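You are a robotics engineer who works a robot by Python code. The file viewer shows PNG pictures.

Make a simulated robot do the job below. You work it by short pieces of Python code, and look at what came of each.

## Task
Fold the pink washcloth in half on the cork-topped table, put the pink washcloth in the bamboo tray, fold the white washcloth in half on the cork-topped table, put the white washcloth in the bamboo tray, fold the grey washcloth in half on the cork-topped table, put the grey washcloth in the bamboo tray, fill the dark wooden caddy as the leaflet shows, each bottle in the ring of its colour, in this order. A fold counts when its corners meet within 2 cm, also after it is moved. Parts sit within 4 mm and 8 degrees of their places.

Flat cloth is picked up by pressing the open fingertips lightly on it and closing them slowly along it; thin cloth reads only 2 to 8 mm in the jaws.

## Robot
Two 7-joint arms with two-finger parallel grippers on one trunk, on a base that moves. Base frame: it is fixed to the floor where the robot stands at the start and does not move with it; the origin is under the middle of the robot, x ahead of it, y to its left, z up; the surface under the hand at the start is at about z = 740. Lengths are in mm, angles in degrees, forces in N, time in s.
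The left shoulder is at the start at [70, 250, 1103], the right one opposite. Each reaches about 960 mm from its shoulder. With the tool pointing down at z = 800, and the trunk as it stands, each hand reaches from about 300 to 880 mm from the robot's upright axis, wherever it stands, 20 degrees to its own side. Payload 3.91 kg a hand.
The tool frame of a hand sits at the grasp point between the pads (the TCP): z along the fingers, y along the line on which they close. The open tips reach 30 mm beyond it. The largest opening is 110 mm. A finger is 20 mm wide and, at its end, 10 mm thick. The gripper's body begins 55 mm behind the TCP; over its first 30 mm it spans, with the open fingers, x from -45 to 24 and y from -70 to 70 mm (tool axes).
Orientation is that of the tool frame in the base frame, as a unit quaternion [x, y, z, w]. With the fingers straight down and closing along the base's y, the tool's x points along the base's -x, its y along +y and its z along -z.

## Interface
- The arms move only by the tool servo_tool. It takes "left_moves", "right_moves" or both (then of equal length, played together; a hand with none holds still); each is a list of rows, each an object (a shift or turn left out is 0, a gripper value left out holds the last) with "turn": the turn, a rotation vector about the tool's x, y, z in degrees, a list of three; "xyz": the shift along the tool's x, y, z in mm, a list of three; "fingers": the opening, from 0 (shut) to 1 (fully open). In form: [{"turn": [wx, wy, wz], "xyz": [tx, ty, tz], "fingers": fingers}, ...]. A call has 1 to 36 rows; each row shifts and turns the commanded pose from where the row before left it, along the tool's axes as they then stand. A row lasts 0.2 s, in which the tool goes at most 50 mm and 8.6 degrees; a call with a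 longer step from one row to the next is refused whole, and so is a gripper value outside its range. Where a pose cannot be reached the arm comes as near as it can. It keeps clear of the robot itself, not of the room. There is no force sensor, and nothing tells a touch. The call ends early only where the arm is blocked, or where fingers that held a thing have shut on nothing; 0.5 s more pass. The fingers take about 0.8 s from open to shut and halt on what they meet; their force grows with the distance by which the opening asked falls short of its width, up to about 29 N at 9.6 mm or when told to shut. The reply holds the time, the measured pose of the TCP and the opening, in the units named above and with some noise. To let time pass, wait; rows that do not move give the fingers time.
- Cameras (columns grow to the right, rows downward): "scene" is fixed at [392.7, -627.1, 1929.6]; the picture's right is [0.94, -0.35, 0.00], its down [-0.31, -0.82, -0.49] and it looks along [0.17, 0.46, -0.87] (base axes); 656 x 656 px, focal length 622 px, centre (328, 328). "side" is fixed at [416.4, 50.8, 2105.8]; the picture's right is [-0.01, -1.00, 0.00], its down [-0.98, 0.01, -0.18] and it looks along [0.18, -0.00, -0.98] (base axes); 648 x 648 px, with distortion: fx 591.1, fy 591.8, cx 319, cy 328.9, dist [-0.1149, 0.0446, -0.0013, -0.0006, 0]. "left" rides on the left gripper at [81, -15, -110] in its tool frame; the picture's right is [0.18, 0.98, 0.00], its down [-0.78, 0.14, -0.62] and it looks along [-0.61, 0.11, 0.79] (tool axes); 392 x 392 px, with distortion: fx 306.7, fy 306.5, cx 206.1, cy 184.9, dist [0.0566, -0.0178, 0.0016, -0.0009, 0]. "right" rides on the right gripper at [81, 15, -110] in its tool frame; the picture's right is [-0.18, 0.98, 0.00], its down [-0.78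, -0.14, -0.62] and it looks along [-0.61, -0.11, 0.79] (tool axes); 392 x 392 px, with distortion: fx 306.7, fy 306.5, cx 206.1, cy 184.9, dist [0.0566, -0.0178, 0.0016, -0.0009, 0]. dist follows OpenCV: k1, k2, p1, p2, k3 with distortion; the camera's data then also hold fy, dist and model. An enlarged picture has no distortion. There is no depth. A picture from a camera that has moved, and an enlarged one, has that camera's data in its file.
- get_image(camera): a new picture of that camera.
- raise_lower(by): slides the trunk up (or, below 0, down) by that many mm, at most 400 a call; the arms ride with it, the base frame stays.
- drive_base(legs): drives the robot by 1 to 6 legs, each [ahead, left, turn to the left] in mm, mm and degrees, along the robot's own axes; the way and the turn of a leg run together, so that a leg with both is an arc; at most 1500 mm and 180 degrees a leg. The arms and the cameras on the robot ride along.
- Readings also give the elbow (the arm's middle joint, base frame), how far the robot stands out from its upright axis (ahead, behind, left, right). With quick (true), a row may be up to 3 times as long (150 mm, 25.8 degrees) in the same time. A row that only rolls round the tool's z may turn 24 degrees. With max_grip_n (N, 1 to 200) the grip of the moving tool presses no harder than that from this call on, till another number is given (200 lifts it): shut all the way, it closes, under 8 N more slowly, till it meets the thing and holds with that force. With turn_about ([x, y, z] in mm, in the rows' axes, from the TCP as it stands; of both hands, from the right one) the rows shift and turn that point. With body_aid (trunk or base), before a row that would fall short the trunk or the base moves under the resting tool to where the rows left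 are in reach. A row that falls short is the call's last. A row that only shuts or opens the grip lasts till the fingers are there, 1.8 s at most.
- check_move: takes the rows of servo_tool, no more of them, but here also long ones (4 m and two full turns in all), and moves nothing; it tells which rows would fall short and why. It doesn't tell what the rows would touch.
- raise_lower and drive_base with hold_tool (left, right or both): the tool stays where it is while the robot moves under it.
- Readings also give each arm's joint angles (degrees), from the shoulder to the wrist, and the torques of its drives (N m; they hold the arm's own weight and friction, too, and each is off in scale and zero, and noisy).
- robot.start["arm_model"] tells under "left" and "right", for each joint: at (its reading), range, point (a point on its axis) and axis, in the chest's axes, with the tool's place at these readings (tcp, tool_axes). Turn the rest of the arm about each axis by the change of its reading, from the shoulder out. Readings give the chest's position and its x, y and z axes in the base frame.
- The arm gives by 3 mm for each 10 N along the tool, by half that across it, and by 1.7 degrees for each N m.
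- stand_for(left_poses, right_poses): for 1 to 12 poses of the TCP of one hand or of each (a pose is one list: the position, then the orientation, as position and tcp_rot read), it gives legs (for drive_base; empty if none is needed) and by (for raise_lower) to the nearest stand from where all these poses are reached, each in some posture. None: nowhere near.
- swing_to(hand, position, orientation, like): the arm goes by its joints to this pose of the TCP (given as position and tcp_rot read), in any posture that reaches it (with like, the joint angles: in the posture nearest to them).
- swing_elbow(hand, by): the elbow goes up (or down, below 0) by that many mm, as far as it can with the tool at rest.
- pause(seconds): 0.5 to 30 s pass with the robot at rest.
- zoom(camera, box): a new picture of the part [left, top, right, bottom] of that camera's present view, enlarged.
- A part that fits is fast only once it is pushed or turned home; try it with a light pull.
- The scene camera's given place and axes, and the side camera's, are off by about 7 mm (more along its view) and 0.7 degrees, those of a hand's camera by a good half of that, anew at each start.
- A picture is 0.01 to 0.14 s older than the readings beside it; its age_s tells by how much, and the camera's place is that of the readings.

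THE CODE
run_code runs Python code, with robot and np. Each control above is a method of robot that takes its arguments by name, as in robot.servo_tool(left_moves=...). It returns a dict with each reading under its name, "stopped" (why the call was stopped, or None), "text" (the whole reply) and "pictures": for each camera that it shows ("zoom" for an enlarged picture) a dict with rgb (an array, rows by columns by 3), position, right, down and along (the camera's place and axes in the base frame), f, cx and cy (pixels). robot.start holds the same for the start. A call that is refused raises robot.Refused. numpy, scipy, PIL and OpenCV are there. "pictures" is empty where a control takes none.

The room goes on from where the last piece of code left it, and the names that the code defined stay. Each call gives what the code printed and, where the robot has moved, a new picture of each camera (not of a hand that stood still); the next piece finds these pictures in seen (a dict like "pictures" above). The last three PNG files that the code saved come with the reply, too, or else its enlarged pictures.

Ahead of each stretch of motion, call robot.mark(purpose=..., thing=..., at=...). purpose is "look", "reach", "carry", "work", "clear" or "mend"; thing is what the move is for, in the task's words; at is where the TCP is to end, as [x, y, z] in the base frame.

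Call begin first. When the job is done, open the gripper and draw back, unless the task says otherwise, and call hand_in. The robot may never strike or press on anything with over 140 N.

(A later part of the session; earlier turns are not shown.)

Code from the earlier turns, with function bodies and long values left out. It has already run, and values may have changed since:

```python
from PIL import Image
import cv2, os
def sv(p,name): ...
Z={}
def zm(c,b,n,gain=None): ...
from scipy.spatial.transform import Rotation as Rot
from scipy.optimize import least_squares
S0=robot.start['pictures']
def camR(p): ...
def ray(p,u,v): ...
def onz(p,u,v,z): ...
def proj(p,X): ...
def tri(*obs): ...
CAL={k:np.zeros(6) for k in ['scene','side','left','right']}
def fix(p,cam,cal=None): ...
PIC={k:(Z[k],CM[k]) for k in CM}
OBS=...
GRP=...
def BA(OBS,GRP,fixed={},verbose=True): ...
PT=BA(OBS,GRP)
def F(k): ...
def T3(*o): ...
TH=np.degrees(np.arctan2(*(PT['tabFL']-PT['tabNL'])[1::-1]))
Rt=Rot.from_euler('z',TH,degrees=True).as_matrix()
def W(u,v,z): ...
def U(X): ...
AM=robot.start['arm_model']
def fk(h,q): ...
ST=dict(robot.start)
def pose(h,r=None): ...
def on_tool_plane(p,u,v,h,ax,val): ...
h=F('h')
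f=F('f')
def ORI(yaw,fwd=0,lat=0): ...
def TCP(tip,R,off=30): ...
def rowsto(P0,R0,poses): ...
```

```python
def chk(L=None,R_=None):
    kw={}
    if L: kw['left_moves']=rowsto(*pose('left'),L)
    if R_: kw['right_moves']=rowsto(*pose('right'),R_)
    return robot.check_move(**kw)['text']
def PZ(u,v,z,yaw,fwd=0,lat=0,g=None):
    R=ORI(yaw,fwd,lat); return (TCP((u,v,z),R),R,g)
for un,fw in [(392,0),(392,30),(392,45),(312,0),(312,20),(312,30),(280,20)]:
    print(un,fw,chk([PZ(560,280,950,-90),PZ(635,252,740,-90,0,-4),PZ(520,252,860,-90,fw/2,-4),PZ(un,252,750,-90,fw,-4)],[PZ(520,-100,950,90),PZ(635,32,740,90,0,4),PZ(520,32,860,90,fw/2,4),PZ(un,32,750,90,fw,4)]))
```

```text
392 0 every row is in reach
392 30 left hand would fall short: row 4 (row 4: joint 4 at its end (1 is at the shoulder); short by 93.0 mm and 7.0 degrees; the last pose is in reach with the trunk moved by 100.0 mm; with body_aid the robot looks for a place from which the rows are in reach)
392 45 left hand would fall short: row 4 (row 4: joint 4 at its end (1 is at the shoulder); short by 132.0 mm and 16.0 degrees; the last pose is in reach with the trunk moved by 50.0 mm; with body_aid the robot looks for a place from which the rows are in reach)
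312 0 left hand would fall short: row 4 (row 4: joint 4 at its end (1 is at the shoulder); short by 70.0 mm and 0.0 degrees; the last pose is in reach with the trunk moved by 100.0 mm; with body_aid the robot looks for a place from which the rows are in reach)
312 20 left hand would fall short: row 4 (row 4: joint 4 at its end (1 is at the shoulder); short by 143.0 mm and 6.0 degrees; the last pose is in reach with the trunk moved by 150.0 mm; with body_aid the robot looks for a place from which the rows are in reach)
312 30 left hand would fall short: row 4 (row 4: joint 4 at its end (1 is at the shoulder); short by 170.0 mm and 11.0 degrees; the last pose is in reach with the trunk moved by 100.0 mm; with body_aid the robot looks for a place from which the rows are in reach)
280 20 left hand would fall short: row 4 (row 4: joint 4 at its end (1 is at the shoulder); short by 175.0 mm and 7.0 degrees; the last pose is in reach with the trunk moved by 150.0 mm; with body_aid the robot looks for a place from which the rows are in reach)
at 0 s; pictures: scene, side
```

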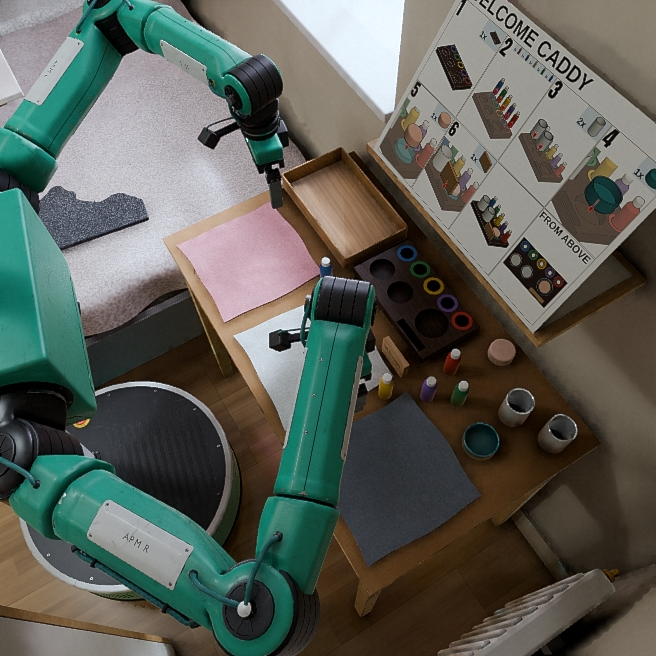

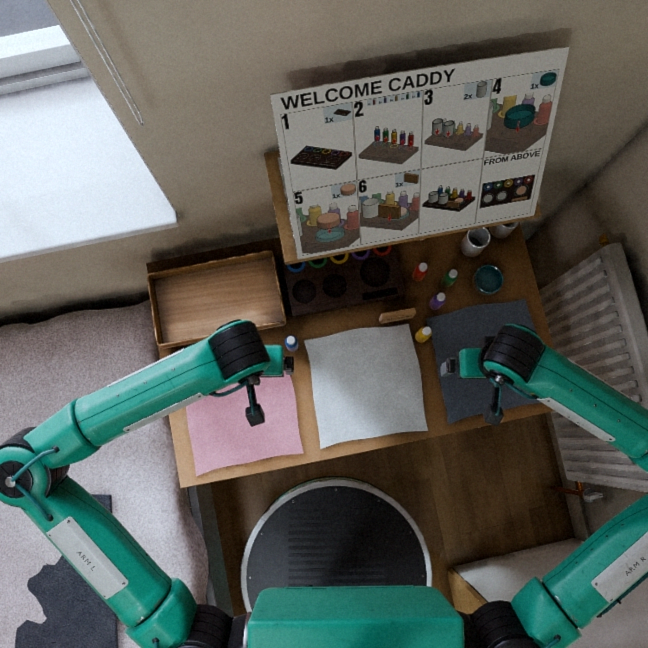

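```python
def ortho(p,u0,u1,v0,v1,z,s=2.0):
    # picture with +u up, +v left
    us=np.arange(u1,u0,-1/s); vs=np.arange(v1,v0,-1/s)
    VV,UU=np.meshgrid(vs,us); X=np.c_[UU.ravel(),VV.ravel(),np.full(UU.size,z)]@Rt.T
    q=proj(p,X).astype(np.float32)
    return cv2.remap(np.asarray(p['rgb']).astype('uint8'),q[:,0].reshape(UU.shape),q[:,1].reshape(UU.shape),cv2.INTER_CUBIC)
def grid(im,u1,v1,s,step=20,gain=None):
    im=im.copy()
    if gain: im=(255*(im/255.)**gain).astype('uint8')
    H,Wd=im.shape[:2]; ov=im.copy()
    for u in np.arange(np.floor(u1/step)*step,u1-H/s,-step):
        y=int(round((u1-u)*s)); cv2.line(ov,(0,y),(Wd,y),(0,255,255),1); cv2.putText(im,'%d'%u,(0,y-1),0,.35,(255,255,0),1)
    for v in np.arange(np.floor(v1/step)*step,v1-Wd/s,-step):
        x=int(round((v1-v)*s)); cv2.line(ov,(x,0),(x,H),(0,255,255),1); cv2.putText(im,'%d'%v,(x+1,10),0,.33,(255,255,0),1)
    return cv2.addWeighted(im,.82,ov,.18,0)
def look(cam,u0,u1,v0,v1,z,s=2.5,name=None,gain=.8,step=20,base=None):
    b=fix(base or robot.get_image(camera=cam)['pictures'][cam],cam)
    q=proj(b,[W(u,v,z) for u in(u0,u1) for v in(v0,v1)]); n=b['rgb'].shape[0]
    lo=np.clip(q.min(0)-3,0,n);hi=np.clip(q.max(0)+3,0,n)
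    p=fix(robot.zoom(camera=cam,box=[int(lo[0]),int(lo[1]),int(hi[0]),int(hi[1])])['pictures']['zoom'],cam)
    im=grid(ortho(p,u0,u1,v0,v1,z,s),u1,v1,s,step,gain)
    if name: Image.fromarray(im).save(name+'.png')
    return p,im
p,im=look('scene',370,680,-30,290,740,2.6,'o1')
o=ortho(F('g'),375,415,20,260,740,5).astype(float)
m=o[:,:,2]-o[:,:,1]*0.9
prof=[]
for x in range(o.shape[1]):
    c=cv2.GaussianBlur(o[:,max(0,x-1):x+2,2].mean(1)[:,None],(1,5),1).ravel(); g=-np.gradient(c); i=g[2:-2].argmax()+2
    w=np.clip(g[i-2:i+3],0,None); prof.append(415-(np.arange(i-2,i+3)*w).sum()/w.sum()/5)
prof=np.array(prof); from scipy.ndimage import gaussian_filter1d as gf
sl=gf(prof,7,order=1)*5
im=np.full((400,1200,3),255,'uint8')
for x in range(len(sl)): cv2.circle(im,(x,int(200-sl[x]*900)),1,(255,0,0),-1)
for x in range(0,1200,50): cv2.line(im,(x,390),(x,400),(0,0,0))
Image.fromarray(im).save('o2.png')
```

```text
at 0 s; pictures: o1.png, o2.png
```

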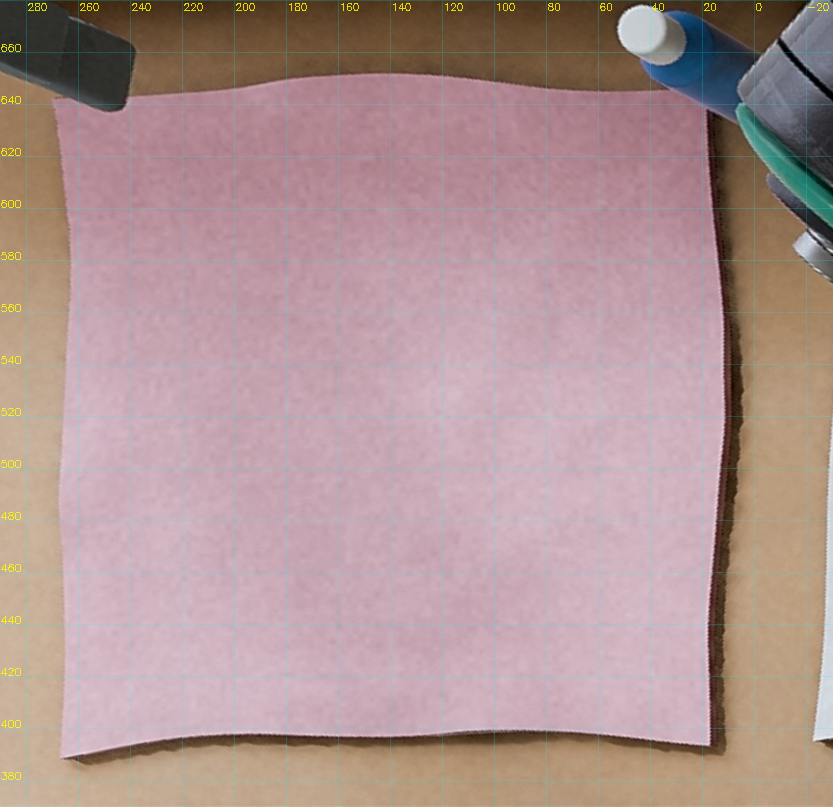

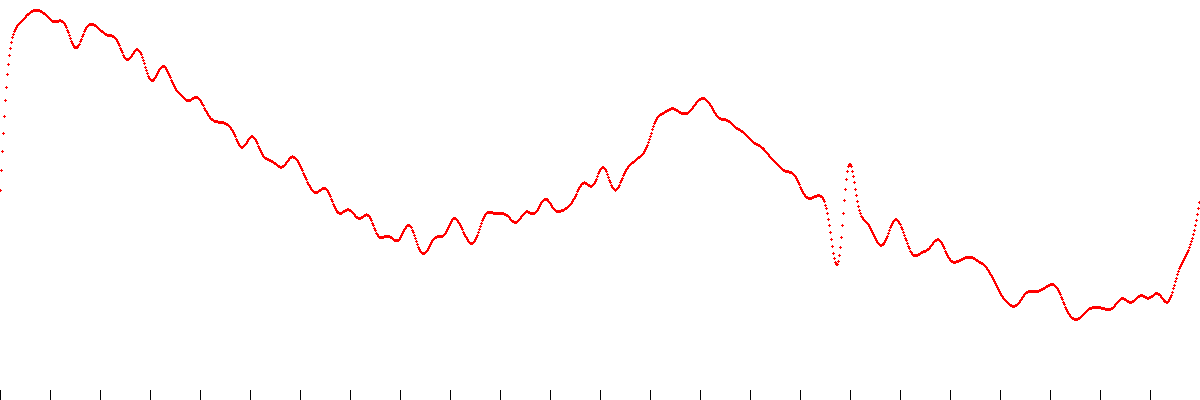

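```python
from scipy.interpolate import CubicHermiteSpline, PchipInterpolator
np.set_printoptions(precision=1,suppress=True,linewidth=170)
HANDS=('left','right'); CMD={}; LOG=[]
def state(h,r=None,near=None):
    P,R=pose(h,r); tip=U(P+R.apply([0,0,30])); d=U(R.apply([0,0,1]))
    lat=np.degrees(np.arcsin(d[1])); fwd=np.degrees(np.arctan2(d[0],-d[2]))
    x=(ORI(0,fwd,lat).inv()*R).apply([1,0,0]); yaw=-np.degrees(np.arctan2(x[1],x[0]))
    if near is None: near=CMD[h][3] if h in CMD else (-180 if h=='left' else 180)
    yaw=(yaw-near+180)%360-180+near
    return np.r_[tip,yaw,fwd,lat,(r or ST)[h+'_opening']]
def rebase(*hs):
    for h in hs or HANDS:
        g=CMD[h][6] if h in CMD else 110; CMD[h]=state(h); CMD[h][6]=g
def SP(s): return PZ(*s[:7])
def upd(r):
    ST.update({k:v for k,v in r.items() if k not in('pictures',)}); LOG.append({k:v for k,v in r.items() if k!='pictures'})
    if r.get('stopped'): print('STOPPED',r['stopped'])
def show(*hs):
    for h in hs or HANDS: print(h,'meas',state(h),'cmd',CMD[h],'\n   q',np.array(ST[h+'_joint angles']),'tq',np.round(ST[h+'_joint torques'],2).tolist(),'elbow',U(ST[h+'_elbow']))
def plan(wp,speed=200,rate=38,durs=None,minrows=1):
    A={}
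    for h,l in wp.items():
        a=[CMD[h].copy()]
        for w in l:
            s=a[-1].copy()
            for i,x in enumerate(w):
                if x is not None: s[i]=x
            a.append(s)
        A[h]=np.array(a)
    n=len(next(iter(A.values())))-1
    sp=np.broadcast_to(speed,(n,)).astype(float)
    d=np.zeros(n)
    for a in A.values():
        D=np.diff(a,axis=0); d=np.maximum(d,np.maximum(np.linalg.norm(D[:,:3],axis=1)/sp,np.linalg.norm(D[:,3:6],axis=1)/rate))
    d=np.maximum(d,.15); d[0]+=.12; d[-1]+=.12
    if durs is not None: d=np.array(durs,float)
    t=np.r_[0,np.cumsum(d)]; N=max(minrows,int(np.ceil(t[-1]/.2-1e-6)))
    while True:
        out={};ok=True
        for h,a in A.items():
            der=PchipInterpolator(t,a).derivative()(t); der[0]*=.35; der[-1]*=.15
            ss=CubicHermiteSpline(t,a,der)(np.linspace(0,t[-1],N+1)[1:]); ss[-1]=a[-1]
            rows=rowsto(*SP(a[0])[:2],[SP(s) for s in ss])
            if max(np.linalg.norm(r['xyz']) for r in rows)>49.5 or max(np.linalg.norm(r['turn']) for r in rows)>8.5: ok=False
            if np.ptp(a[:,6])<1e-6:
                for r in rows: r.pop('fingers')
            out[h]=(rows,ss)
        if ok: return out
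        N+=1
def run(out,check=True,**kw):
    N=len(next(iter(out.values()))[0])
    for i in range(0,N,36):
        k={h+'_moves':o[0][i:i+36] for h,o in out.items()}
        if check:
            t=robot.check_move(**k)['text']
            if 'every row is in reach' not in t or 'fall short' in t: raise RuntimeError(t)
        r=robot.servo_tool(**k,**kw); upd(r)
        for h,o in out.items(): CMD[h]=o[1][i:i+36][-1].copy()
        if r.get('stopped'): print(r['text']); raise RuntimeError('stopped')
    return r
def go(left=None,right=None,speed=200,rate=38,durs=None,check=True,minrows=1,**kw):
    wp={h:l for h,l in(('left',left),('right',right)) if l is not None}
    return run(plan(wp,speed,rate,durs,minrows),check,**kw)
def mark(p,thing,s): robot.mark(purpose=p,thing=thing,at=[float(x) for x in SP(list(s)+[0]*(7-len(s)))[0].round(1)])
N_=None
mark('reach','pink washcloth',(613,252,762,-90,0,-4))
r=robot.drive_base(legs=[[20,0,14]]); upd(r); print(r['text'])
rebase(); show()
L=[(613,256,860,-90,0,-4,50),(613,252,762)]
R_=[(616,30,860,90,0,4,50),(616,33,762)]
out=plan({'left':L,'right':R_},speed=[200,130]); print(len(out['left'][0]))
print(np.c_[out['left'][1][:,:4],out['right'][1][:,:4]])
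print(robot.check_move(left_moves=out['left'][0],right_moves=out['right'][0])['text'])
```

```text
time_s: 1.6
left_position: [502.3, 295.3, 1074.6]
left_tcp_rot: [-0.125, 0.992, 0.001, -0.006]
left_opening: 109.9
left_joint angles: [110.8, 40.2, -91.8, 105.0, -71.2, 97.4, -113.9]
left_joint torques: [21.43, -2.56, 6.26, -2.03, 0.06, -0.31, 0.23]
left_elbow: [256.9, 570.0, 1215.0]
right_position: [598.9, -99.4, 1050.9]
right_tcp_rot: [-0.125, 0.992, -0.002, 0.001]
right_opening: 109.9
right_joint angles: [109.0, 50.0, -92.6, 108.6, -75.0, 97.4, -121.2]
right_joint torques: [18.82, -3.17, 10.06, -2.11, -0.01, 0.04, 0.24]
right_elbow: [470.0, -445.2, 1190.9]
trunk travel left (down, up): [-538.0, 402.0]
robot x, y, heading: [20.4, 2.8, 14.1]
stands out: [590.0, 290.0, 560.0, 620.0]
chest position: [24.4, 3.4, 1102.4]
chest axes: [[0.9701, 0.2425, -0.0042], [-0.2425, 0.9701, 0.0], [0.0041, 0.001, 1.0]]
left meas [ 548.7  195.1 1044.6 -176.5   -0.7    0.2  109.9] cmd [ 548.7  195.1 1044.6 -176.5   -0.7    0.2  110. ] 
   q [ 110.8   40.2  -91.8  105.   -71.2   97.4 -113.9] tq [21.43, -2.56, 6.26, -2.03, 0.06, -0.31, 0.23] elbow [ 360.1  511.1 1215. ]
right meas [ 569.3 -211.  1020.9  183.5    0.1   -0.2  109.9] cmd [ 569.3 -211.  1020.9  183.5    0.1   -0.2  110. ] 
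   q [ 109.    50.   -92.6  108.6  -75.    97.4 -121.2] tq [18.82, -3.17, 10.06, -2.11, -0.01, 0.04, 0.24] elbow [ 377.3 -526.  1190.9]
21
[[ 551.7  198.  1041.3 -172.6  571.5 -200.1 1018.6  179.2]
 [ 555.4  201.7 1036.1 -167.5  574.2 -186.4 1014.6  173.7]
 [ 559.8  205.9 1029.2 -161.6  577.4 -170.2 1009.1  167.4]
 [ 564.7  210.6 1020.8 -155.   580.9 -152.2 1002.1  160.2]
 [ 570.   215.7 1011.  -147.9  584.8 -132.7  993.9  152.6]
 [ 575.5  220.9  999.9 -140.5  588.8 -112.4  984.6  144.6]
 [ 581.1  226.2  987.8 -133.   592.8  -91.6  974.2  136.4]
 [ 586.6  231.4  974.8 -125.5  596.9  -71.   962.9  128.3]
 [ 592.   236.4  961.  -118.3  600.8  -51.   950.9  120.5]
 [ 597.1  241.2  946.5 -111.4  604.4  -32.1  938.2  113.2]
 [ 601.7  245.5  931.6 -105.2  607.8  -14.8  925.   106.5]
 [ 605.7  249.2  916.4  -99.9  610.7    0.4  911.4  100.6]
 [ 608.9  252.2  901.   -95.5  613.1   13.   897.5   95.9]
 [ 611.3  254.5  885.6  -92.2  614.8   22.5  883.5   92.4]
 [ 612.7  255.7  870.3  -90.4  615.8   28.3  869.5   90.4]
 [ 613.   256.   854.9  -90.   616.    30.3  855.2   90. ]
 [ 613.   255.5  834.6  -90.   616.    31.2  835.5   90. ]
 [ 613.   254.6  811.2  -90.   616.    31.9  812.    90. ]
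 [ 613.   253.5  788.6  -90.   616.    32.5  789.1   90. ]
 [ 613.   252.6  770.8  -90.   616.    32.9  771.    90. ]
 [ 613.   252.   762.   -90.   616.    33.   762.    90. ]]
every row is in reach
at 2 s; pictures: scene, right, left, side
```

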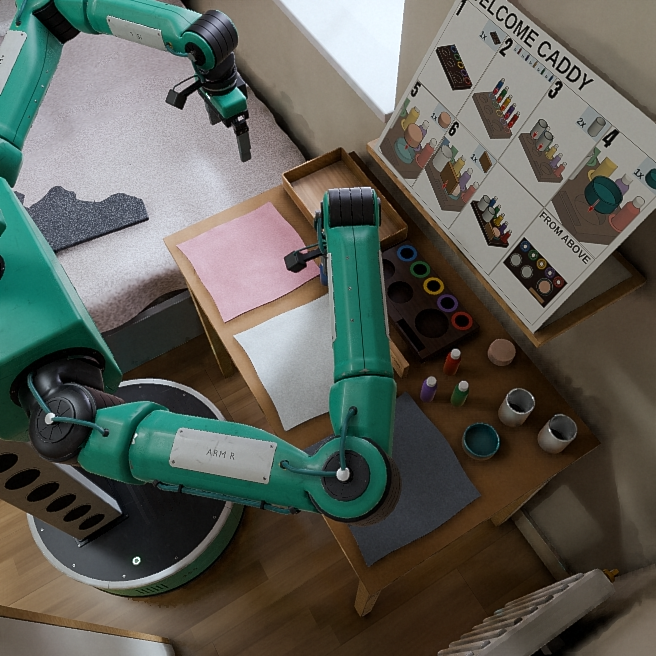

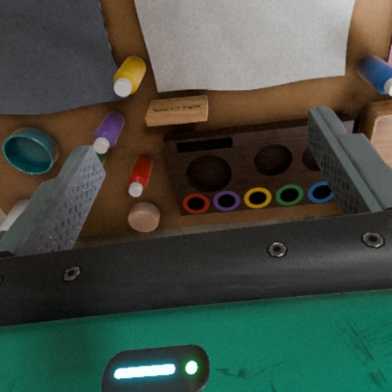

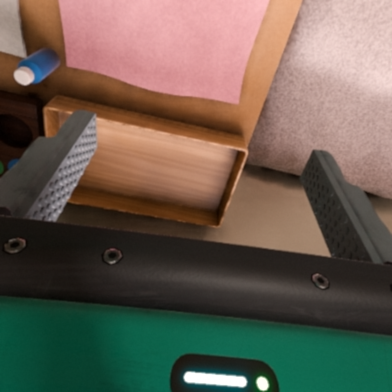

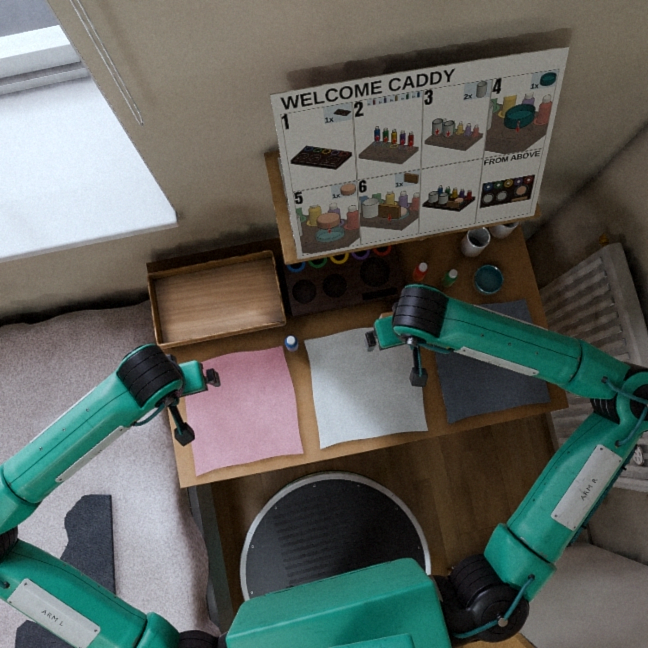

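```python
PIC['r2']=(zm('right',[105,40,265,240],'r2',.7),'right')
PIC['r3']=(zm('right',[215,30,392,210],'r3',.7),'right')
PIC['l3']=(zm('left',[0,0,260,260],'l3',.8),'left')
r=run(out); show()
```

```text
left meas [612.5 251.  762.9 -90.3  -0.1  -4.2  49.9] cmd [613. 252. 762. -90.   0.  -4.  50.] 
   q [  90.8   42.6 -108.6   96.1  -88.7   68.7  -40.6] tq [23.38, -1.98, 6.71, 1.28, 0.05, -0.4, 0.24] elbow [ 368.8  524.8 1100. ]
right meas [615.2  33.2 763.1  90.2   0.3   4.   49.9] cmd [616.  33. 762.  90.   0.   4.  50.] 
   q [  90.2   16.  -107.8   87.8  -88.4   68.3  -15.7] tq [24.28, 0.7, 9.77, -0.43, 0.02, -0.03, 0.04] elbow [ 497.8 -317.9 1098. ]
at 7 s; pictures: scene, right, left, side, r2.png, r3.png, l3.png
```

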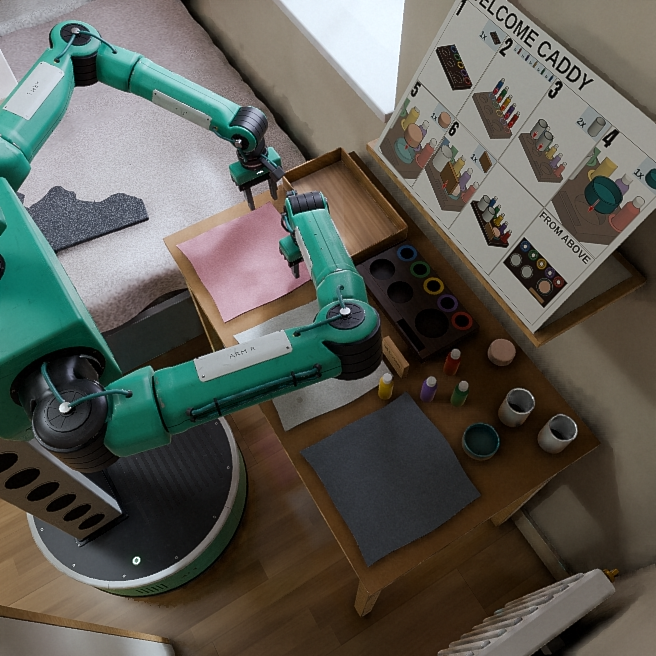

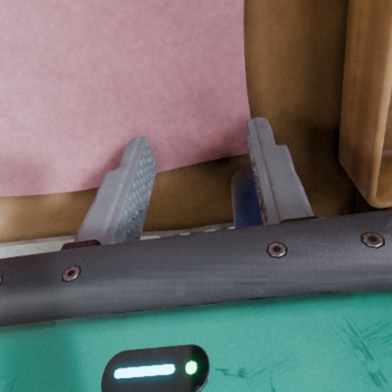

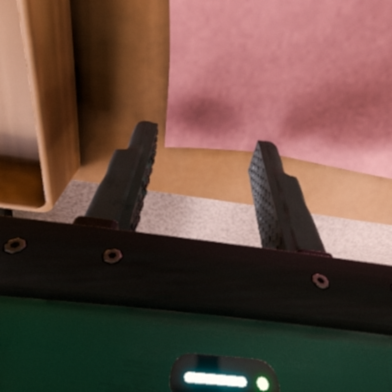

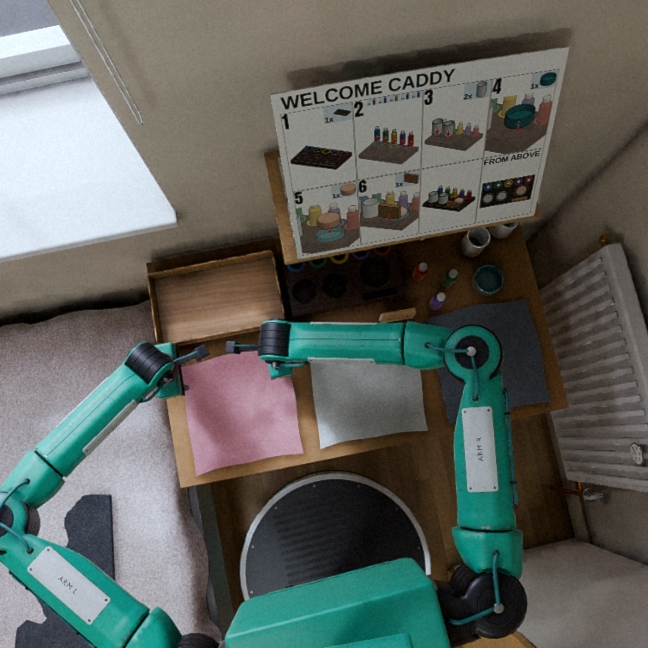

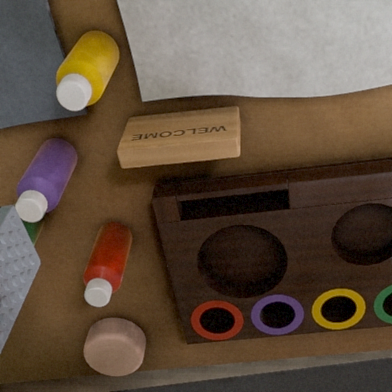

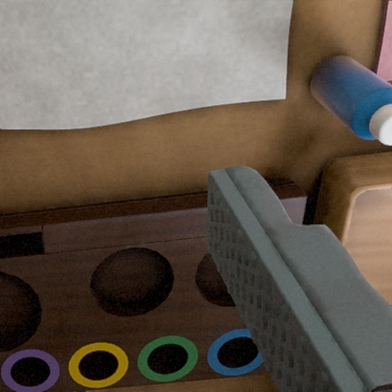

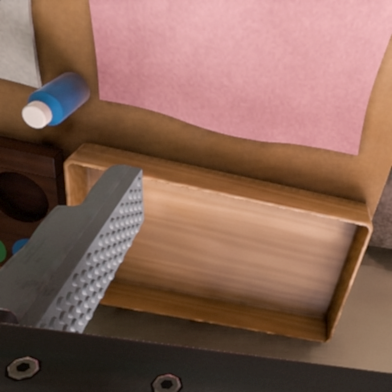

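```python
PIC['l4']=(seen['left'],'left');PIC['r4']=(seen['right'],'right')
OBS['pinkFL']+=[('l3',359,155),('l4',166,147)]
OBS['pinkFR']=[('l2',28,152),('l3',99,99),('r4',248,154)]; GRP['cl'].append('pinkFR')
OBS['whiteFL']+=[('r3',286,99),('l3',40,87)]
OBS['whiteFR']+=[('r2',142,101)]
OBS['capY']+=[('r2',73,94)];OBS['capR']+=[('r2',97,294)];OBS['capB']+=[('l3',34,115)]
OBS['h3']+=[('r2',243,260)];OBS['h2']+=[('r3',132,281)]
OBS['rY']+=[('r2',338,309),('r3',98,365)];OBS['rG']+=[('r3',167,359)]
OBS['rP']=[('a',457,343),('r2',278,314),('r3',30,371)];OBS['rR']=[('a',524,426),('r2',217,320)];GRP['cad']+=['rP','rR']
PT=BA(OBS,GRP)
for k,v in PT.items(): print(k,U(v),end='; ')
print()
for h,k in(('left','l4'),('right','r4')):
    P,R=pose(h)
    print(h,proj(F(k),[P+R.apply([10,y,30]) for y in(-35,-25,25,35)]).tolist())
print(U(onz(F('l4'),166,147,740)),U(onz(F('r4'),248,154,740)))
zm('left',[110,90,310,200],'t1',.7);zm('right',[100,90,300,200],'t2',.7)
print({k:Z['t1'][k] for k in('f','cx','cy')},{k:Z['t2'][k] for k in('f','cx','cy')})
```

```text
scene [-3.93, 3.1, -0.35, 0.01, -1.34, -0.03]
side [-1.92, -0.64, 0.23, -0.13, -0.11, -0.23]
left [-1.55, 2.52, -6.33, 0.07, -0.11, -0.19]
right [4.85, -2.9, 0.32, 0.28, -0.32, 0.07]
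tabNL [300.9 369.2 739. ] [('e', [-0.2, -0.1]), ('f', [0.1, -0.1])]
tabFL [829.9 471.2 739. ] [('e', [-0.1, 0.2]), ('f', [-0.1, -0.1])]
pinkNL [327.8 331.5 745.6] [('e', [-0.4, -1.0]), ('f', [0.8, -0.1])]
pinkNR [379.4  89.8 746.9] [('e', [-0.5, 1.0]), ('f', [-0.6, -0.8])]
pinkFL [573.7 383.3 746.6] [('e', [0.4, 0.1]), ('l2', [-0.6, -0.7]), ('l3', [-0.0, -0.2]), ('l4', [-0.4, 0.7])]
whiteNL [389.4  50.9 746.6] [('e', [-0.1, 0.3]), ('f', [-0.3, -0.2])]
whiteFL [638.5  88.4 746.7] [('f', [-0.9, 0.8]), ('c', [-0.4, 0.1]), ('l1', [-0.0, -0.2]), ('r3', [-0.7, 0.2]), ('l3', [-0.3, 0.3])]
whiteFR [ 677.  -158.1  746. ] [('b', [0.0, -1.4]), ('c', [-0.1, -0.6]), ('r1', [-0.6, 0.3]), ('r2', [-0.2, -1.3])]
greyFL [ 688.8 -197.7  746.5] [('b', [0.5, -0.8]), ('c', [-0.2, 0.1]), ('r1', [-0.8, -0.7])]
greyFR [ 735.8 -441.4  745.9] [('b', [-0.4, -0.3]), ('c', [1.3, -0.5]), ('R0', [0.4, -0.1])]
shelfFL [ 708.4  110.2 1137.8] [('e', [-0.1, 0.0]), ('f', [0.0, -0.1])]
shelfFR [ 794.1 -338.8 1138.8] [('b', [-0.2, 0.1]), ('d', [0.0, -0.1])]
capB [626.5 115.1 821. ] [('e', [0.1, 0.6]), ('f', [0.3, -0.2]), ('l1', [0.7, 0.6]), ('l3', [0.1, -0.7])]
capR [ 793.2 -183.3  820.9] [('b', [0.5, 0.7]), ('c', [0.4, 1.2]), ('r1', [1.0, 1.4]), ('r2', [0.4, -0.3])]
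capG [ 777.9 -251.4  820.9] [('b', [-0.5, 0.1]), ('c', [-0.0, -0.0]), ('r1', [-0.0, 1.0])]
capP [ 723.7 -221.2  820.9] [('b', [-0.6, 0.2]), ('c', [0.6, -0.5]), ('r1', [0.5, 0.3])]
capY [ 646.6 -186.4  821. ] [('b', [0.7, 0.3]), ('c', [0.7, -0.2]), ('r1', [0.5, -0.1]), ('r2', [0.4, -0.6])]
dish [ 779.  -348.9  768.5] [('b', [0.1, 0.2]), ('c', [-0.3, 0.4]), ('r1', [0.1, 0.4])]
h1 [750.1  87.3 765.9] [('a', [-0.1, 0.2]), ('c', [-0.7, 0.3]), ('l1', [-0.6, 1.0])]
h2 [764.3  16.7 765.9] [('a', [-0.3, -0.0]), ('c', [0.1, 0.6]), ('r3', [-0.2, 1.6])]
h3 [796.4 -78.8 765.9] [('a', [-0.2, -0.0]), ('c', [-0.6, 0.7]), ('r2', [-0.8, 1.2])]
rB [819.6 108.3 766. ] [('a', [-0.0, 0.3]), ('l1', [0.5, 0.4])]
rG [829.6  57.  766. ] [('a', [0.5, -0.1]), ('l1', [0.3, -0.3]), ('r3', [0.0, -0.8])]
rY [839.9   6.3 766. ] [('a', [0.3, -0.0]), ('l1', [-0.4, 0.2]), ('r2', [0.3, -0.3]), ('r3', [0.2, -0.3])]
pinkFR [626.4 138.8 746.3] [('l2', [0.7, -0.3]), ('l3', [-0.2, -0.4]), ('r4', [0.5, 0.2])]
rP [849.5 -44.8 766. ] [('a', [0.1, -0.5]), ('r2', [-0.8, -0.1]), ('r3', [0.2, -0.5])]
rR [859.2 -95.9 766. ] [('a', [0.3, -0.2]), ('r2', [-0.1, -1.0])]
tabNL [365.3 305.6 739. ]; tabFL [904.  305.7 739. ]; pinkNL [384.6 263.6 745.6]; pinkNR [389.5  16.4 746.9]; pinkFL [635.9 267.9 746.6]; whiteNL [392.  -23.7 746.6]; whiteFL [643.7 -33.9 746.7]; whiteFR [ 634.9 -283.3  746. ]; greyFL [ 639.  -324.4  746.5]; greyFR [ 639.  -572.6  745.9]; shelfFL [ 716.4  -25.8 1137.8]; shelfFR [ 715.7 -482.8 1138.8]; capB [636.9  -5.5 821. ]; capR [ 744.2 -330.   820.9]; capG [ 716.3 -394.   820.9]; capP [ 668.8 -354.1  820.9]; capY [ 599.7 -305.4  821. ]; dish [ 699.  -490.   768.5]; h1 [753.1 -56.1 765.9]; h2 [ 753.6 -128.1  765.9]; h3 [ 767.2 -228.   765.9]; rB [825.3 -48.7 766. ]; rG [ 825.4 -100.9  766. ]; rY [ 825.9 -152.7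  766. ]; pinkFR [641.4  17.9 746.3]; rP [ 825.7 -204.6  766. ]; rR [ 825.5 -256.7  766. ]; 
left [[144.9792715245693, 112.32155315697982], [164.70266456055435, 115.77300093034575], [258.8471124067145, 131.92551663680734], [276.9843045232235, 134.97522196967452]]
right [[128.52643003071466, 145.29287174361977], [147.2623107174938, 142.29068369609436], [244.51446185953563, 126.41862942813405], [264.90162214189917, 123.02938499301109]]
[636.  270.8 740. ] [641.4  14.6 740. ]
{'f': 604.8, 'cx': 188.1, 'cy': 274.3} {'f': 604.8, 'cx': 207.6, 'cy': 274.3}
at 7 s; pictures: t1.png, t2.png
```

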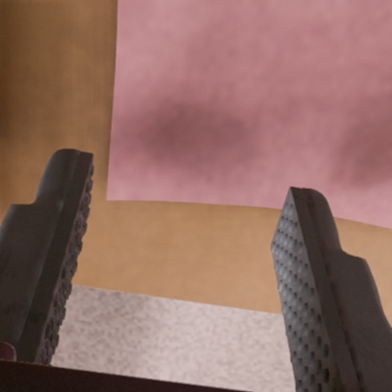

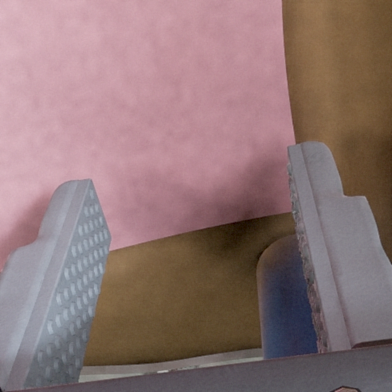

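```python
MOUNT={'left':dict(position=[81,-15,-110],right=[.18,.98,0],down=[-.78,.14,-.62],along=[-.61,.11,.79]),
       'right':dict(position=[81,15,-110],right=[-.18,.98,0],down=[-.78,-.14,-.62],along=[-.61,-.11,.79])}
# exact nominal mounts from the told camera poses
for h,k in(('left','l4'),('right','r4')):
    P,R=pose(h); p=PIC[k][0]; M=R.inv().as_matrix()@camR(p)
    print(h,R.inv().apply(p['position']-P),np.round(M.T,3).tolist())
    MOUNT[h]=dict(position=R.inv().apply(p['position']-P),right=M[:,0],down=M[:,1],along=M[:,2])
def toolcam(p,h): q=dict(p); q.update(MOUNT[h]); return q
PIC['t1']=(Z['t1'],'left');PIC['t2']=(Z['t2'],'right')
def screw(p,u,v):
    g=np.asarray(p['rgb']).astype(float).mean(2); w=g[v-10:v+11,u-10:u+11]; w=np.clip(w-np.median(np.r_[w[0],w[-1],w[:,0],w[:,-1]])-8,0,None)
    w=(w>0.3*w.max()).astype('uint8'); pts=np.argwhere(w)[:,::-1].astype('float32'); (x,y),rr=cv2.minEnclosingCircle(pts); return round(u-10+x,1),round(v-10+y,1)
SCR=[('l4',-2,screw(S0['left'],14,245)),('l4',-1,screw(S0['left'],112,256)),('l4',1,screw(S0['left'],320,281)),('r4',-1,screw(S0['right'],71,273)),('r4',1,screw(S0['right'],277,250)),('r4',2,screw(S0['right'],373,240))]
print(SCR)
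TIP=[('r3',1,1,110,209,171),('l3',1,-1,110,143,169),('l2',1,1,110,264,253),('l2',-1,1,110,241,304),('r2',1,-1,110,14,207),('r2',-1,-1,110,40,262),
     ('t1',1,-1,50,93,153),('t1',1,1,50,290,186),('t1',-1,1,50,271,245),('t2',1,-1,50,92,179),('t2',-1,-1,50,111,238),('t2',1,1,50,288,146)]
POST={'l1':'La','l2':'La','L0':'La','l3':'La','l4':'Lb','r1':'Ra','R0':'Ra','r2':'Ra','r3':'Ra','r4':'Rb'}
PERR={}
def F2(k,cal=None,pe=None):
    p,c=PIC[k]; q=fix(p,c,cal); pe=PERR if pe is None else pe
    if k in POST and POST[k] in pe:
        e=pe[POST[k]]; q['position']=q['position']+e[:3]; Rr=Rot.from_rotvec(np.radians(e[3:]))
        for a in('right','down','along'): q[a]=Rr.apply(q[a])
    return q
def BA2(zfix={},verbose=True):
    global GEO
    cams=['scene','side','left','right']; names=list(OBS); ps=sorted(set(POST.values()))
    X0=[tri(*[(F2(k),u,v) for k,u,v in OBS[n]])[0] for n in names]
    g0=[10,30,0, 24,-62,22,44]
    x0=np.r_[np.concatenate([CAL[c] for c in cams]),g0,np.concatenate([PERR.get(p,np.zeros(6)) for p in ps]),np.ravel(X0)]
    o=31+6*len(ps); keys=set(q[0] for n in names for q in OBS[n])
    def res(x,pr=False):
        cal={c:x[6*i:6*i+6] for i,c in enumerate(cams)}; g=x[24:31]; pe=dict(zip(ps,x[31:o].reshape(-1,6)))
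        X=dict(zip(names,x[o:].reshape(-1,3))); r=[]; P={k:F2(k,cal,pe) for k in keys}
        for n in names:
            for k,u,v in OBS[n]: r+=list((proj(P[k],X[n])-[u,v])/1.0)
        for k,sx,sy,op,u,v in TIP:
            p,h=PIC[k]; e=proj(fix(toolcam(p,h),h,cal),[sx*g[0],sy*(op/2+g[2]),g[1]])-[u,v]; r+=list(e/2)
            if pr: print('tip',k,e,end=' ')
        for k,s,uv in SCR:
            p,h=PIC[k]; e=proj(fix(toolcam(p,h),h,cal),[g[3],np.sign(s)*g[4+abs(s)],g[4]])-uv; r+=list(e/.8)
            if pr: print('scr',k,e,end=' ')
        r+=list((g-g0)/[.7,.7,1,2,15,15,15])
        for c in cams:
            s=1 if c in('scene','side') else .55
            r+=list(cal[c]/(s*np.array([5,5,9,.5,.5,.5])))
        for p in ps: r+=list(pe[p]/[2.2,2.2,2.2,.2,.2,.2])
        for gname,l in GRP.items():
            z=np.array([X[n][2] for n in l]); r+=list((z-z.mean())/(1.0 if gname=='cl' else .4))
            if gname in zfix: r.append((z.mean()-zfix[gname][0])/zfix[gname][1])
        return np.array(r)
    s=least_squares(res,x0,loss='soft_l1',max_nfev=25)
    for i,c in enumerate(cams): CAL[c]=s.x[6*i:6*i+6]
    PERR.update(zip(ps,s.x[31:o].reshape(-1,6))); GEO=s.x[24:31]
    X=dict(zip(names,s.x[o:].reshape(-1,3)))
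    if verbose:
        res(s.x,True); print('\ngeo',GEO,'cost',s.cost)
        for c in cams: print(c,np.round(CAL[c],2).tolist())
        for p in ps: print(p,U(PERR[p][:3]),np.round(PERR[p][3:],2).tolist())
        for n in names: print(n,U(X[n]),round(max(np.linalg.norm(proj(F2(k),X[n])-[u,v]) for k,u,v in OBS[n]),1),end='; ')
    return X
PT=BA2()
print()
for k,n in(('l4','pinkFL'),('r4','pinkFR')): print(n,'in told frame',U(PT[n]-PERR[POST[k]][:3]))
```

```text
left [  80.4  -14.3 -109.3] [[0.181, 0.983, 0.001], [-0.774, 0.143, -0.617], [-0.607, 0.111, 0.787]]
right [  80.8   14.4 -110.2] [[-0.178, 0.984, 0.001], [-0.777, -0.14, -0.614], [-0.604, -0.11, 0.789]]
[('l4', -2, (14.9, 243.9)), ('l4', -1, (113.5, 256.0)), ('l4', 1, (318.0, 281.5)), ('r4', -1, (71.0, 273.5)), ('r4', 1, (278.0, 249.0)), ('r4', 2, (373.0, 243.4))]
tip r3 [-0.   1.9] tip l3 [-0.6 -1.4] tip l2 [-0.9  0.1] tip l2 [-0.9 -1.6] tip r2 [-1.  -1.2] tip r2 [0. 1.] tip t1 [ 0.5 -0.7] tip t1 [ 0.1 -0.1] tip t1 [-0.3 -0.4] tip t2 [-0.9  0.2] tip t2 [0.3 0.6] tip t2 [-0.4  1. ] scr l4 [0.7 0.9] scr l4 [-0.9 -0.4] scr l4 [ 0.4 -0. ] scr r4 [0.4 0.2] scr r4 [-1.   0.4] scr r4 [ 0.7 -4.2] 
geo [  9.6  30.    0.9  24.2 -64.7  24.9  45.5] cost 38.009269170277676
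scene [-3.67, 3.97, -5.65, -0.1, -1.29, -0.07]
side [-2.32, -0.76, -2.61, -0.12, 0.02, -0.28]
left [1.25, -1.76, -2.64, 0.08, -0.39, -0.39]
right [4.59, -0.02, -1.18, 0.04, -0.31, -0.03]
La [ 0.3 -1.5  2.8] [-0.09, -0.14, -0.02]
Lb [1.3 1.  0.5] [0.03, -0.02, -0.01]
Ra [-1.9 -0.7 -3.6] [-0.22, 0.17, -0.12]
Rb [ 0.8  1.1 -0.5] [0.03, -0.01, 0.01]
tabNL [364.1 303.9 736.3] 0.2; tabFL [904.8 304.2 736.3] 0.3; pinkNL [383.6 261.3 744.2] 1.5; pinkNR [388.5  13.7 745. ] 1.0; pinkFL [635.4 265.2 744.9] 0.6; whiteNL [391.1 -26.6 744.8] 0.2; whiteFL [643.7 -36.8 744.9] 1.1; whiteFR [ 635.  -287.   744.3] 1.5; greyFL [ 639.1 -328.3  744.7] 0.9; greyFR [ 639.2 -577.7  744.4] 1.6; shelfFL [ 716.8  -27.5 1137. ] 0.1; shelfFR [ 716.5 -486.5 1138.6] 0.2; capB [636.9  -7.8 819.2] 0.9; capR [ 745.  -333.7  819.2] 1.9; capG [ 717.  -398.   819.1] 0.9; capP [ 669.2 -357.9  819.1] 0.7; capY [ 599.7 -308.9  819.2] 0.7; dish [ 699.4 -494.6  767.2] 0.4; h1 [753.6 -58.8 763.8] 1.4; h2 [ 754.3 -131.1  763.8] 1.7; h3 [ 767.9 -231.3  763.8] 1.4; rB [826.1 -51.4 763.9] 0.7; rG [ 826.2 -103.8  763.9] 0.7; rY [ 826.8 -155.7  763.9] 0.4; pinkFR [641.6  15.  744.7] 0.4; rP [ 826.7 -207.9  763.9] 0.9; rR [ 826.6 -260.1  763.9] 1.1; 
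pinkFL in told frame [634.2 264.2 744.4]
pinkFR in told frame [640.8  13.8 745.2]
at 7 s; pictures: none, as the robot has not moved
```

```python
rebase()
mark('reach','pink washcloth',(605,250,742,-90,0,-4))
r=go(left=[(605,250,750,-90,0,-4),(N_,N_,742)],right=[(611,30,750,90,0,4),(N_,N_,742)],speed=[50,25]); show()
```

```text
left meas [604.1 249.8 742.3 -89.7   0.2  -3.8  49.9] cmd [605. 250. 742. -90.   0.  -4.  50.] 
   q [  89.    42.5 -109.4   96.7  -91.    67.   -38.7] tq [21.75, -1.98, 6.78, 1.2, 0.04, -0.39, 0.2] elbow [ 369.9  524.5 1091.1]
right meas [611.1  29.8 747.8  89.9   0.1   4.   49.9] cmd [611.  30. 742.  90.   0.   4.  50.] 
   q [  88.9   16.2 -108.4   87.8  -89.5   67.3  -15.3] tq [19.06, -1.72, 5.95, -0.36, 0.06, -0.34, 0.04] elbow [ 497.9 -318.8 1088.8]
at 8 s; pictures: scene, right, left, side
```

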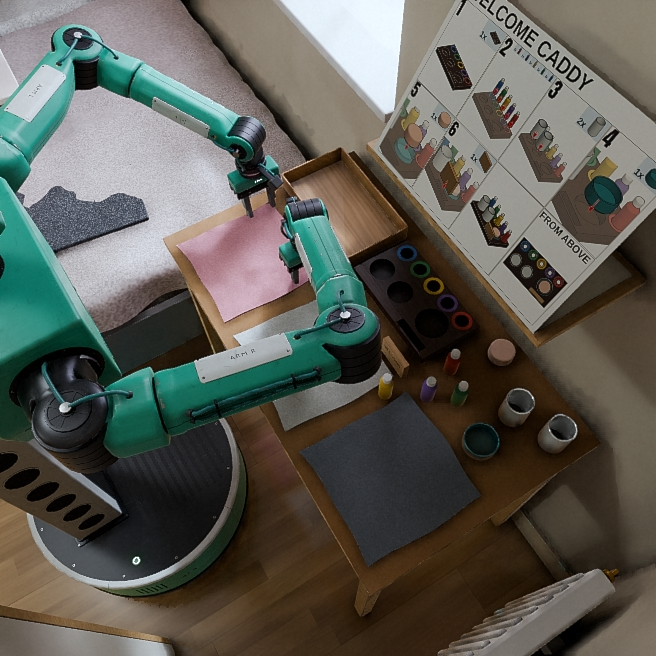

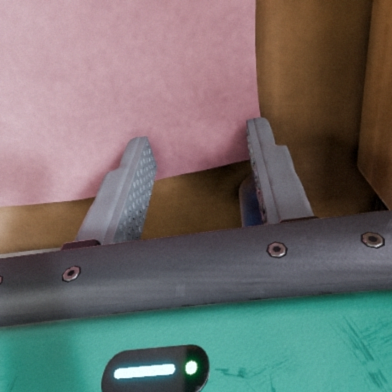

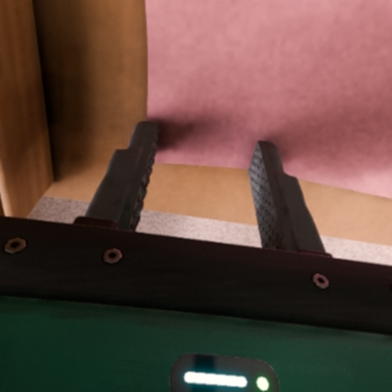

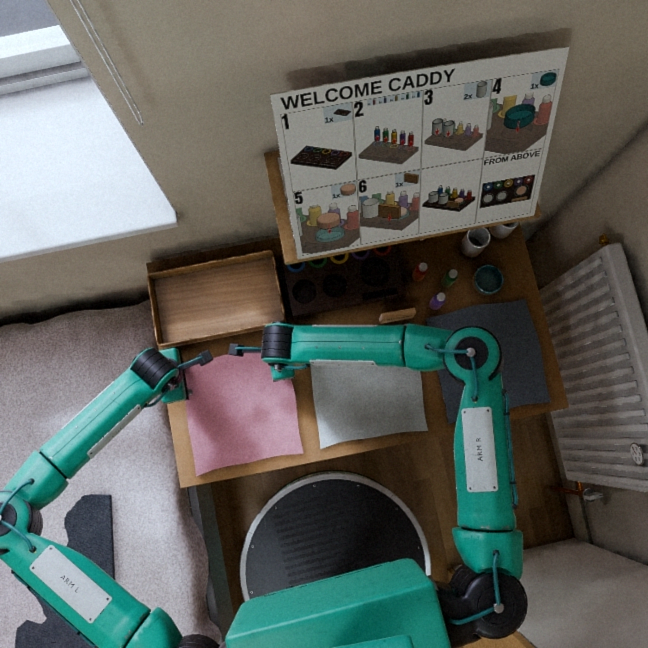

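```python
zm('left',[110,90,310,200],'t3',.7);zm('right',[100,90,320,250],'t4',.7);zm('scene',[215,160,345,300],'t5',.7)
print([ (l['left_joint torques'],l['right_joint torques']) for l in LOG[-2:]])
r=robot.get_image(camera='right'); print(r['text'])
```

```text
[([23.38, -1.98, 6.71, 1.28, 0.05, -0.4, 0.24], [24.28, 0.7, 9.77, -0.43, 0.02, -0.03, 0.04]), ([21.75, -1.98, 6.78, 1.2, 0.04, -0.39, 0.2], [19.06, -1.72, 5.95, -0.36, 0.06, -0.34, 0.04])]
taken
at 8 s; pictures: t3.png, t4.png, t5.png
```

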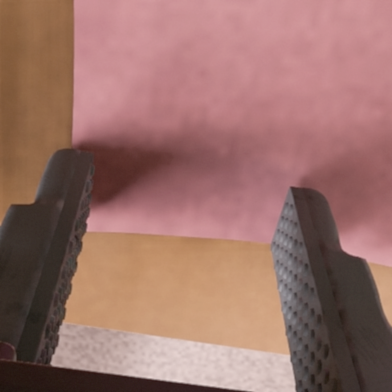

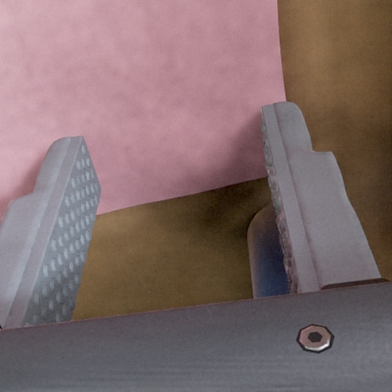

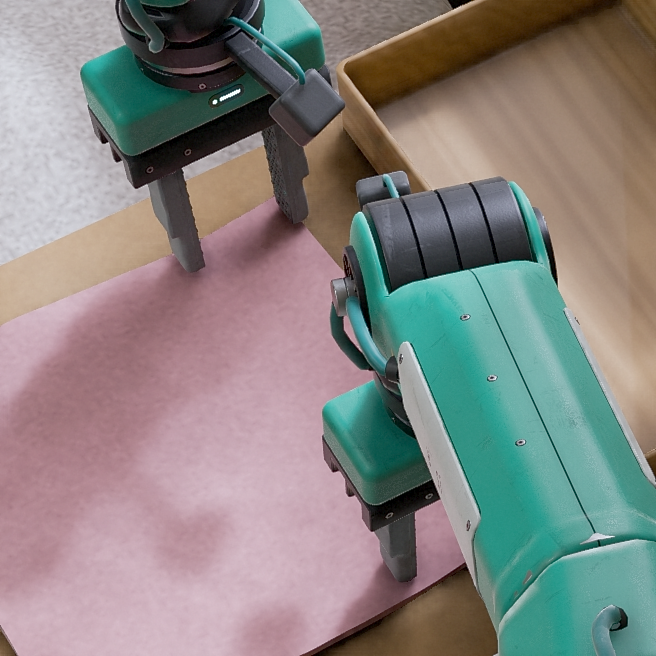

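```python
PIC['t3']=(Z['t3'],'left');PIC['t4']=(Z['t4'],'right')
def edge_pts(p,x0,x1,y0,y1):
    im=cv2.GaussianBlur(np.asarray(p['rgb']).astype(float),(0,0),1.2); m=im[:,:,2]/(im[:,:,1]+5); o=[]
    for x in range(x0,x1,6):
        g=-np.gradient(m[y0:y1,x]); i=g[3:-3].argmax()+3; w=np.clip(g[i-3:i+4],0,None); o.append((x,y0+(np.arange(i-3,i+4)*w).sum()/w.sum()))
    return o
for a_,ra,b_,rb in(('t1',(125,260,180,230),'t3',(105,260,210,270)),('t2',(125,275,195,270),'t4',(112,250,165,230))):
    ea=edge_pts(Z[a_],*ra);eb=edge_pts(Z[b_],*rb)
    for z in(735,738,741,744,747,750):
        A=np.array([U(onz(F(a_),*q,z)) for q in ea]);B=np.array([U(onz(F(b_),*q,z)) for q in eb])
        ca=np.polyfit(A[:,0],A[:,1],1);cb=np.polyfit(B[:,0],B[:,1],1)
        print(a_,z,round(np.polyval(ca,612),2),round(np.polyval(cb,612),2))
print('scene tips', U(onz(F2('h') if 0 else fix(Z['t5'],'scene'),197,270,744)),U(onz(fix(Z['t5'],'scene'),405,581,744)))
```

```text
t1 735 265.79 266.1
t1 738 264.25 264.31
t1 741 262.7 262.53
t1 744 261.16 260.75
t1 747 259.61 258.96
t1 750 258.07 257.18
t2 735 6.91 7.0
t2 738 8.55 8.74
t2 741 10.19 10.48
t2 744 11.84 12.22
t2 747 13.48 13.96
t2 750 15.12 15.69
scene tips [575.4 243.2 744. ] [573.8  19.6 744. ]
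at 8 s; pictures: none, as the robot has not moved
```

```python
r=go(left=[(N_,N_,737)],right=[(N_,N_,744.5)],speed=20); show()
```

```text
left meas [604.8 250.3 738.7 -89.7   0.2  -3.8  49.9] cmd [605. 250. 737. -90.   0.  -4.  50.] 
   q [  88.8   42.4 -109.5   96.5  -91.2   66.8  -38.8] tq [20.61, -1.17, 4.81, 1.79, 0.1, -0.31, 0.21] elbow [ 369.8  524.4 1089.1]
right meas [611.1  29.9 748.2  89.9   0.1   3.9  49.9] cmd [611.   30.  744.5  90.    0.    4.   50. ] 
   q [  89.    16.2 -108.4   87.8  -89.4   67.4  -15.3] tq [20.23, -0.35, 7.9, 0.37, 0.12, -0.35, 0.05] elbow [ 497.9 -318.8 1088.8]
at 9 s; pictures: scene, left, side
```

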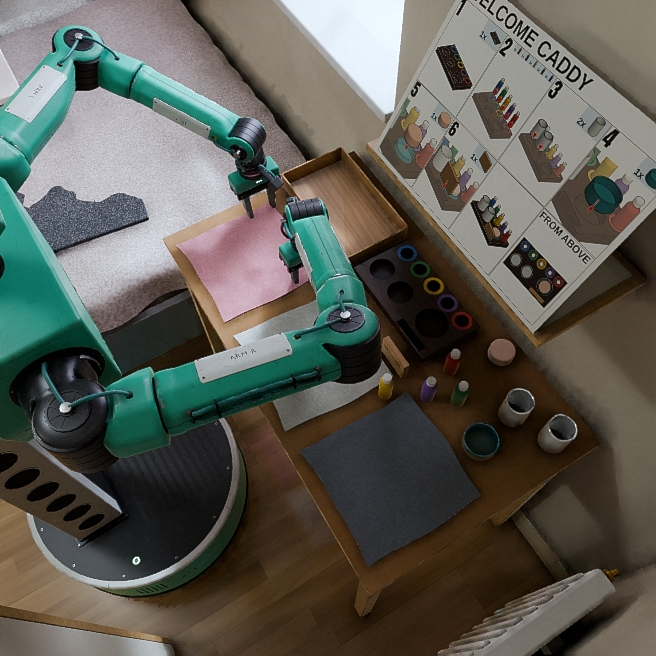

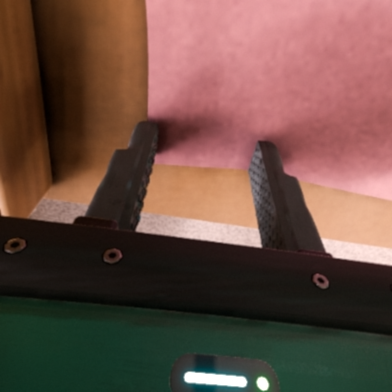

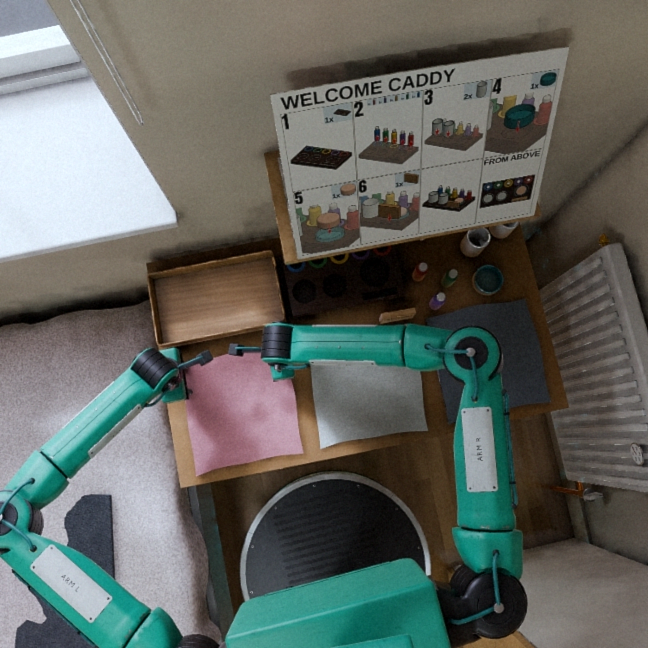

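```python
def lin(tg,n,**kw):
    out={}
    for h,w in tg.items():
        a=CMD[h].copy(); b=a.copy()
        for i,x in enumerate(w):
            if x is not None: b[i]=x
        ss=np.array([a+(b-a)*(i+1)/n for i in range(n)])
        out[h]=(rowsto(*SP(a)[:2],[SP(s) for s in ss]),ss)
    return out
def cat(*outs):
    return {h:(sum([o[h][0] for o in outs],[]),np.vstack([o[h][1] for o in outs])) for h in outs[0]}
mark('reach','pink washcloth',(582,250,737,-90,0,-4))
r=run(lin({'left':(581,N_,736.5,N_,N_,N_,0),'right':(587,N_,745,N_,N_,N_,0)},10)); show()
zm('left',[110,70,310,220],'t1',.7);zm('right',[100,70,300,220],'t2',.7);zm('scene',[190,160,345,315],'t5',.7)
```

```text
left meas [582.8 249.9 738.6 -89.9   0.4  -3.9   6.4] cmd [581.  250.  736.5 -90.    0.   -4.    0. ] 
   q [  88.9   44.6 -109.8  101.2  -93.1   66.4  -36.1] tq [18.86, -0.78, 4.62, 2.55, 0.26, 0.2, 0.18] elbow [ 359.5  534.7 1089.9]
right meas [589.5  30.6 748.2  89.8   0.4   3.9   7.6] cmd [587.  30. 745.  90.   0.   4.   0.] 
   q [  90.    16.7 -109.7   92.3  -90.6   66.3  -11.1] tq [19.0, -1.53, 6.18, 2.65, 1.05, 0.26, 0.08] elbow [ 496.8 -322.9 1094.8]
at 11 s; pictures: scene, right, left, side, t1.png, t2.png, t5.png
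```

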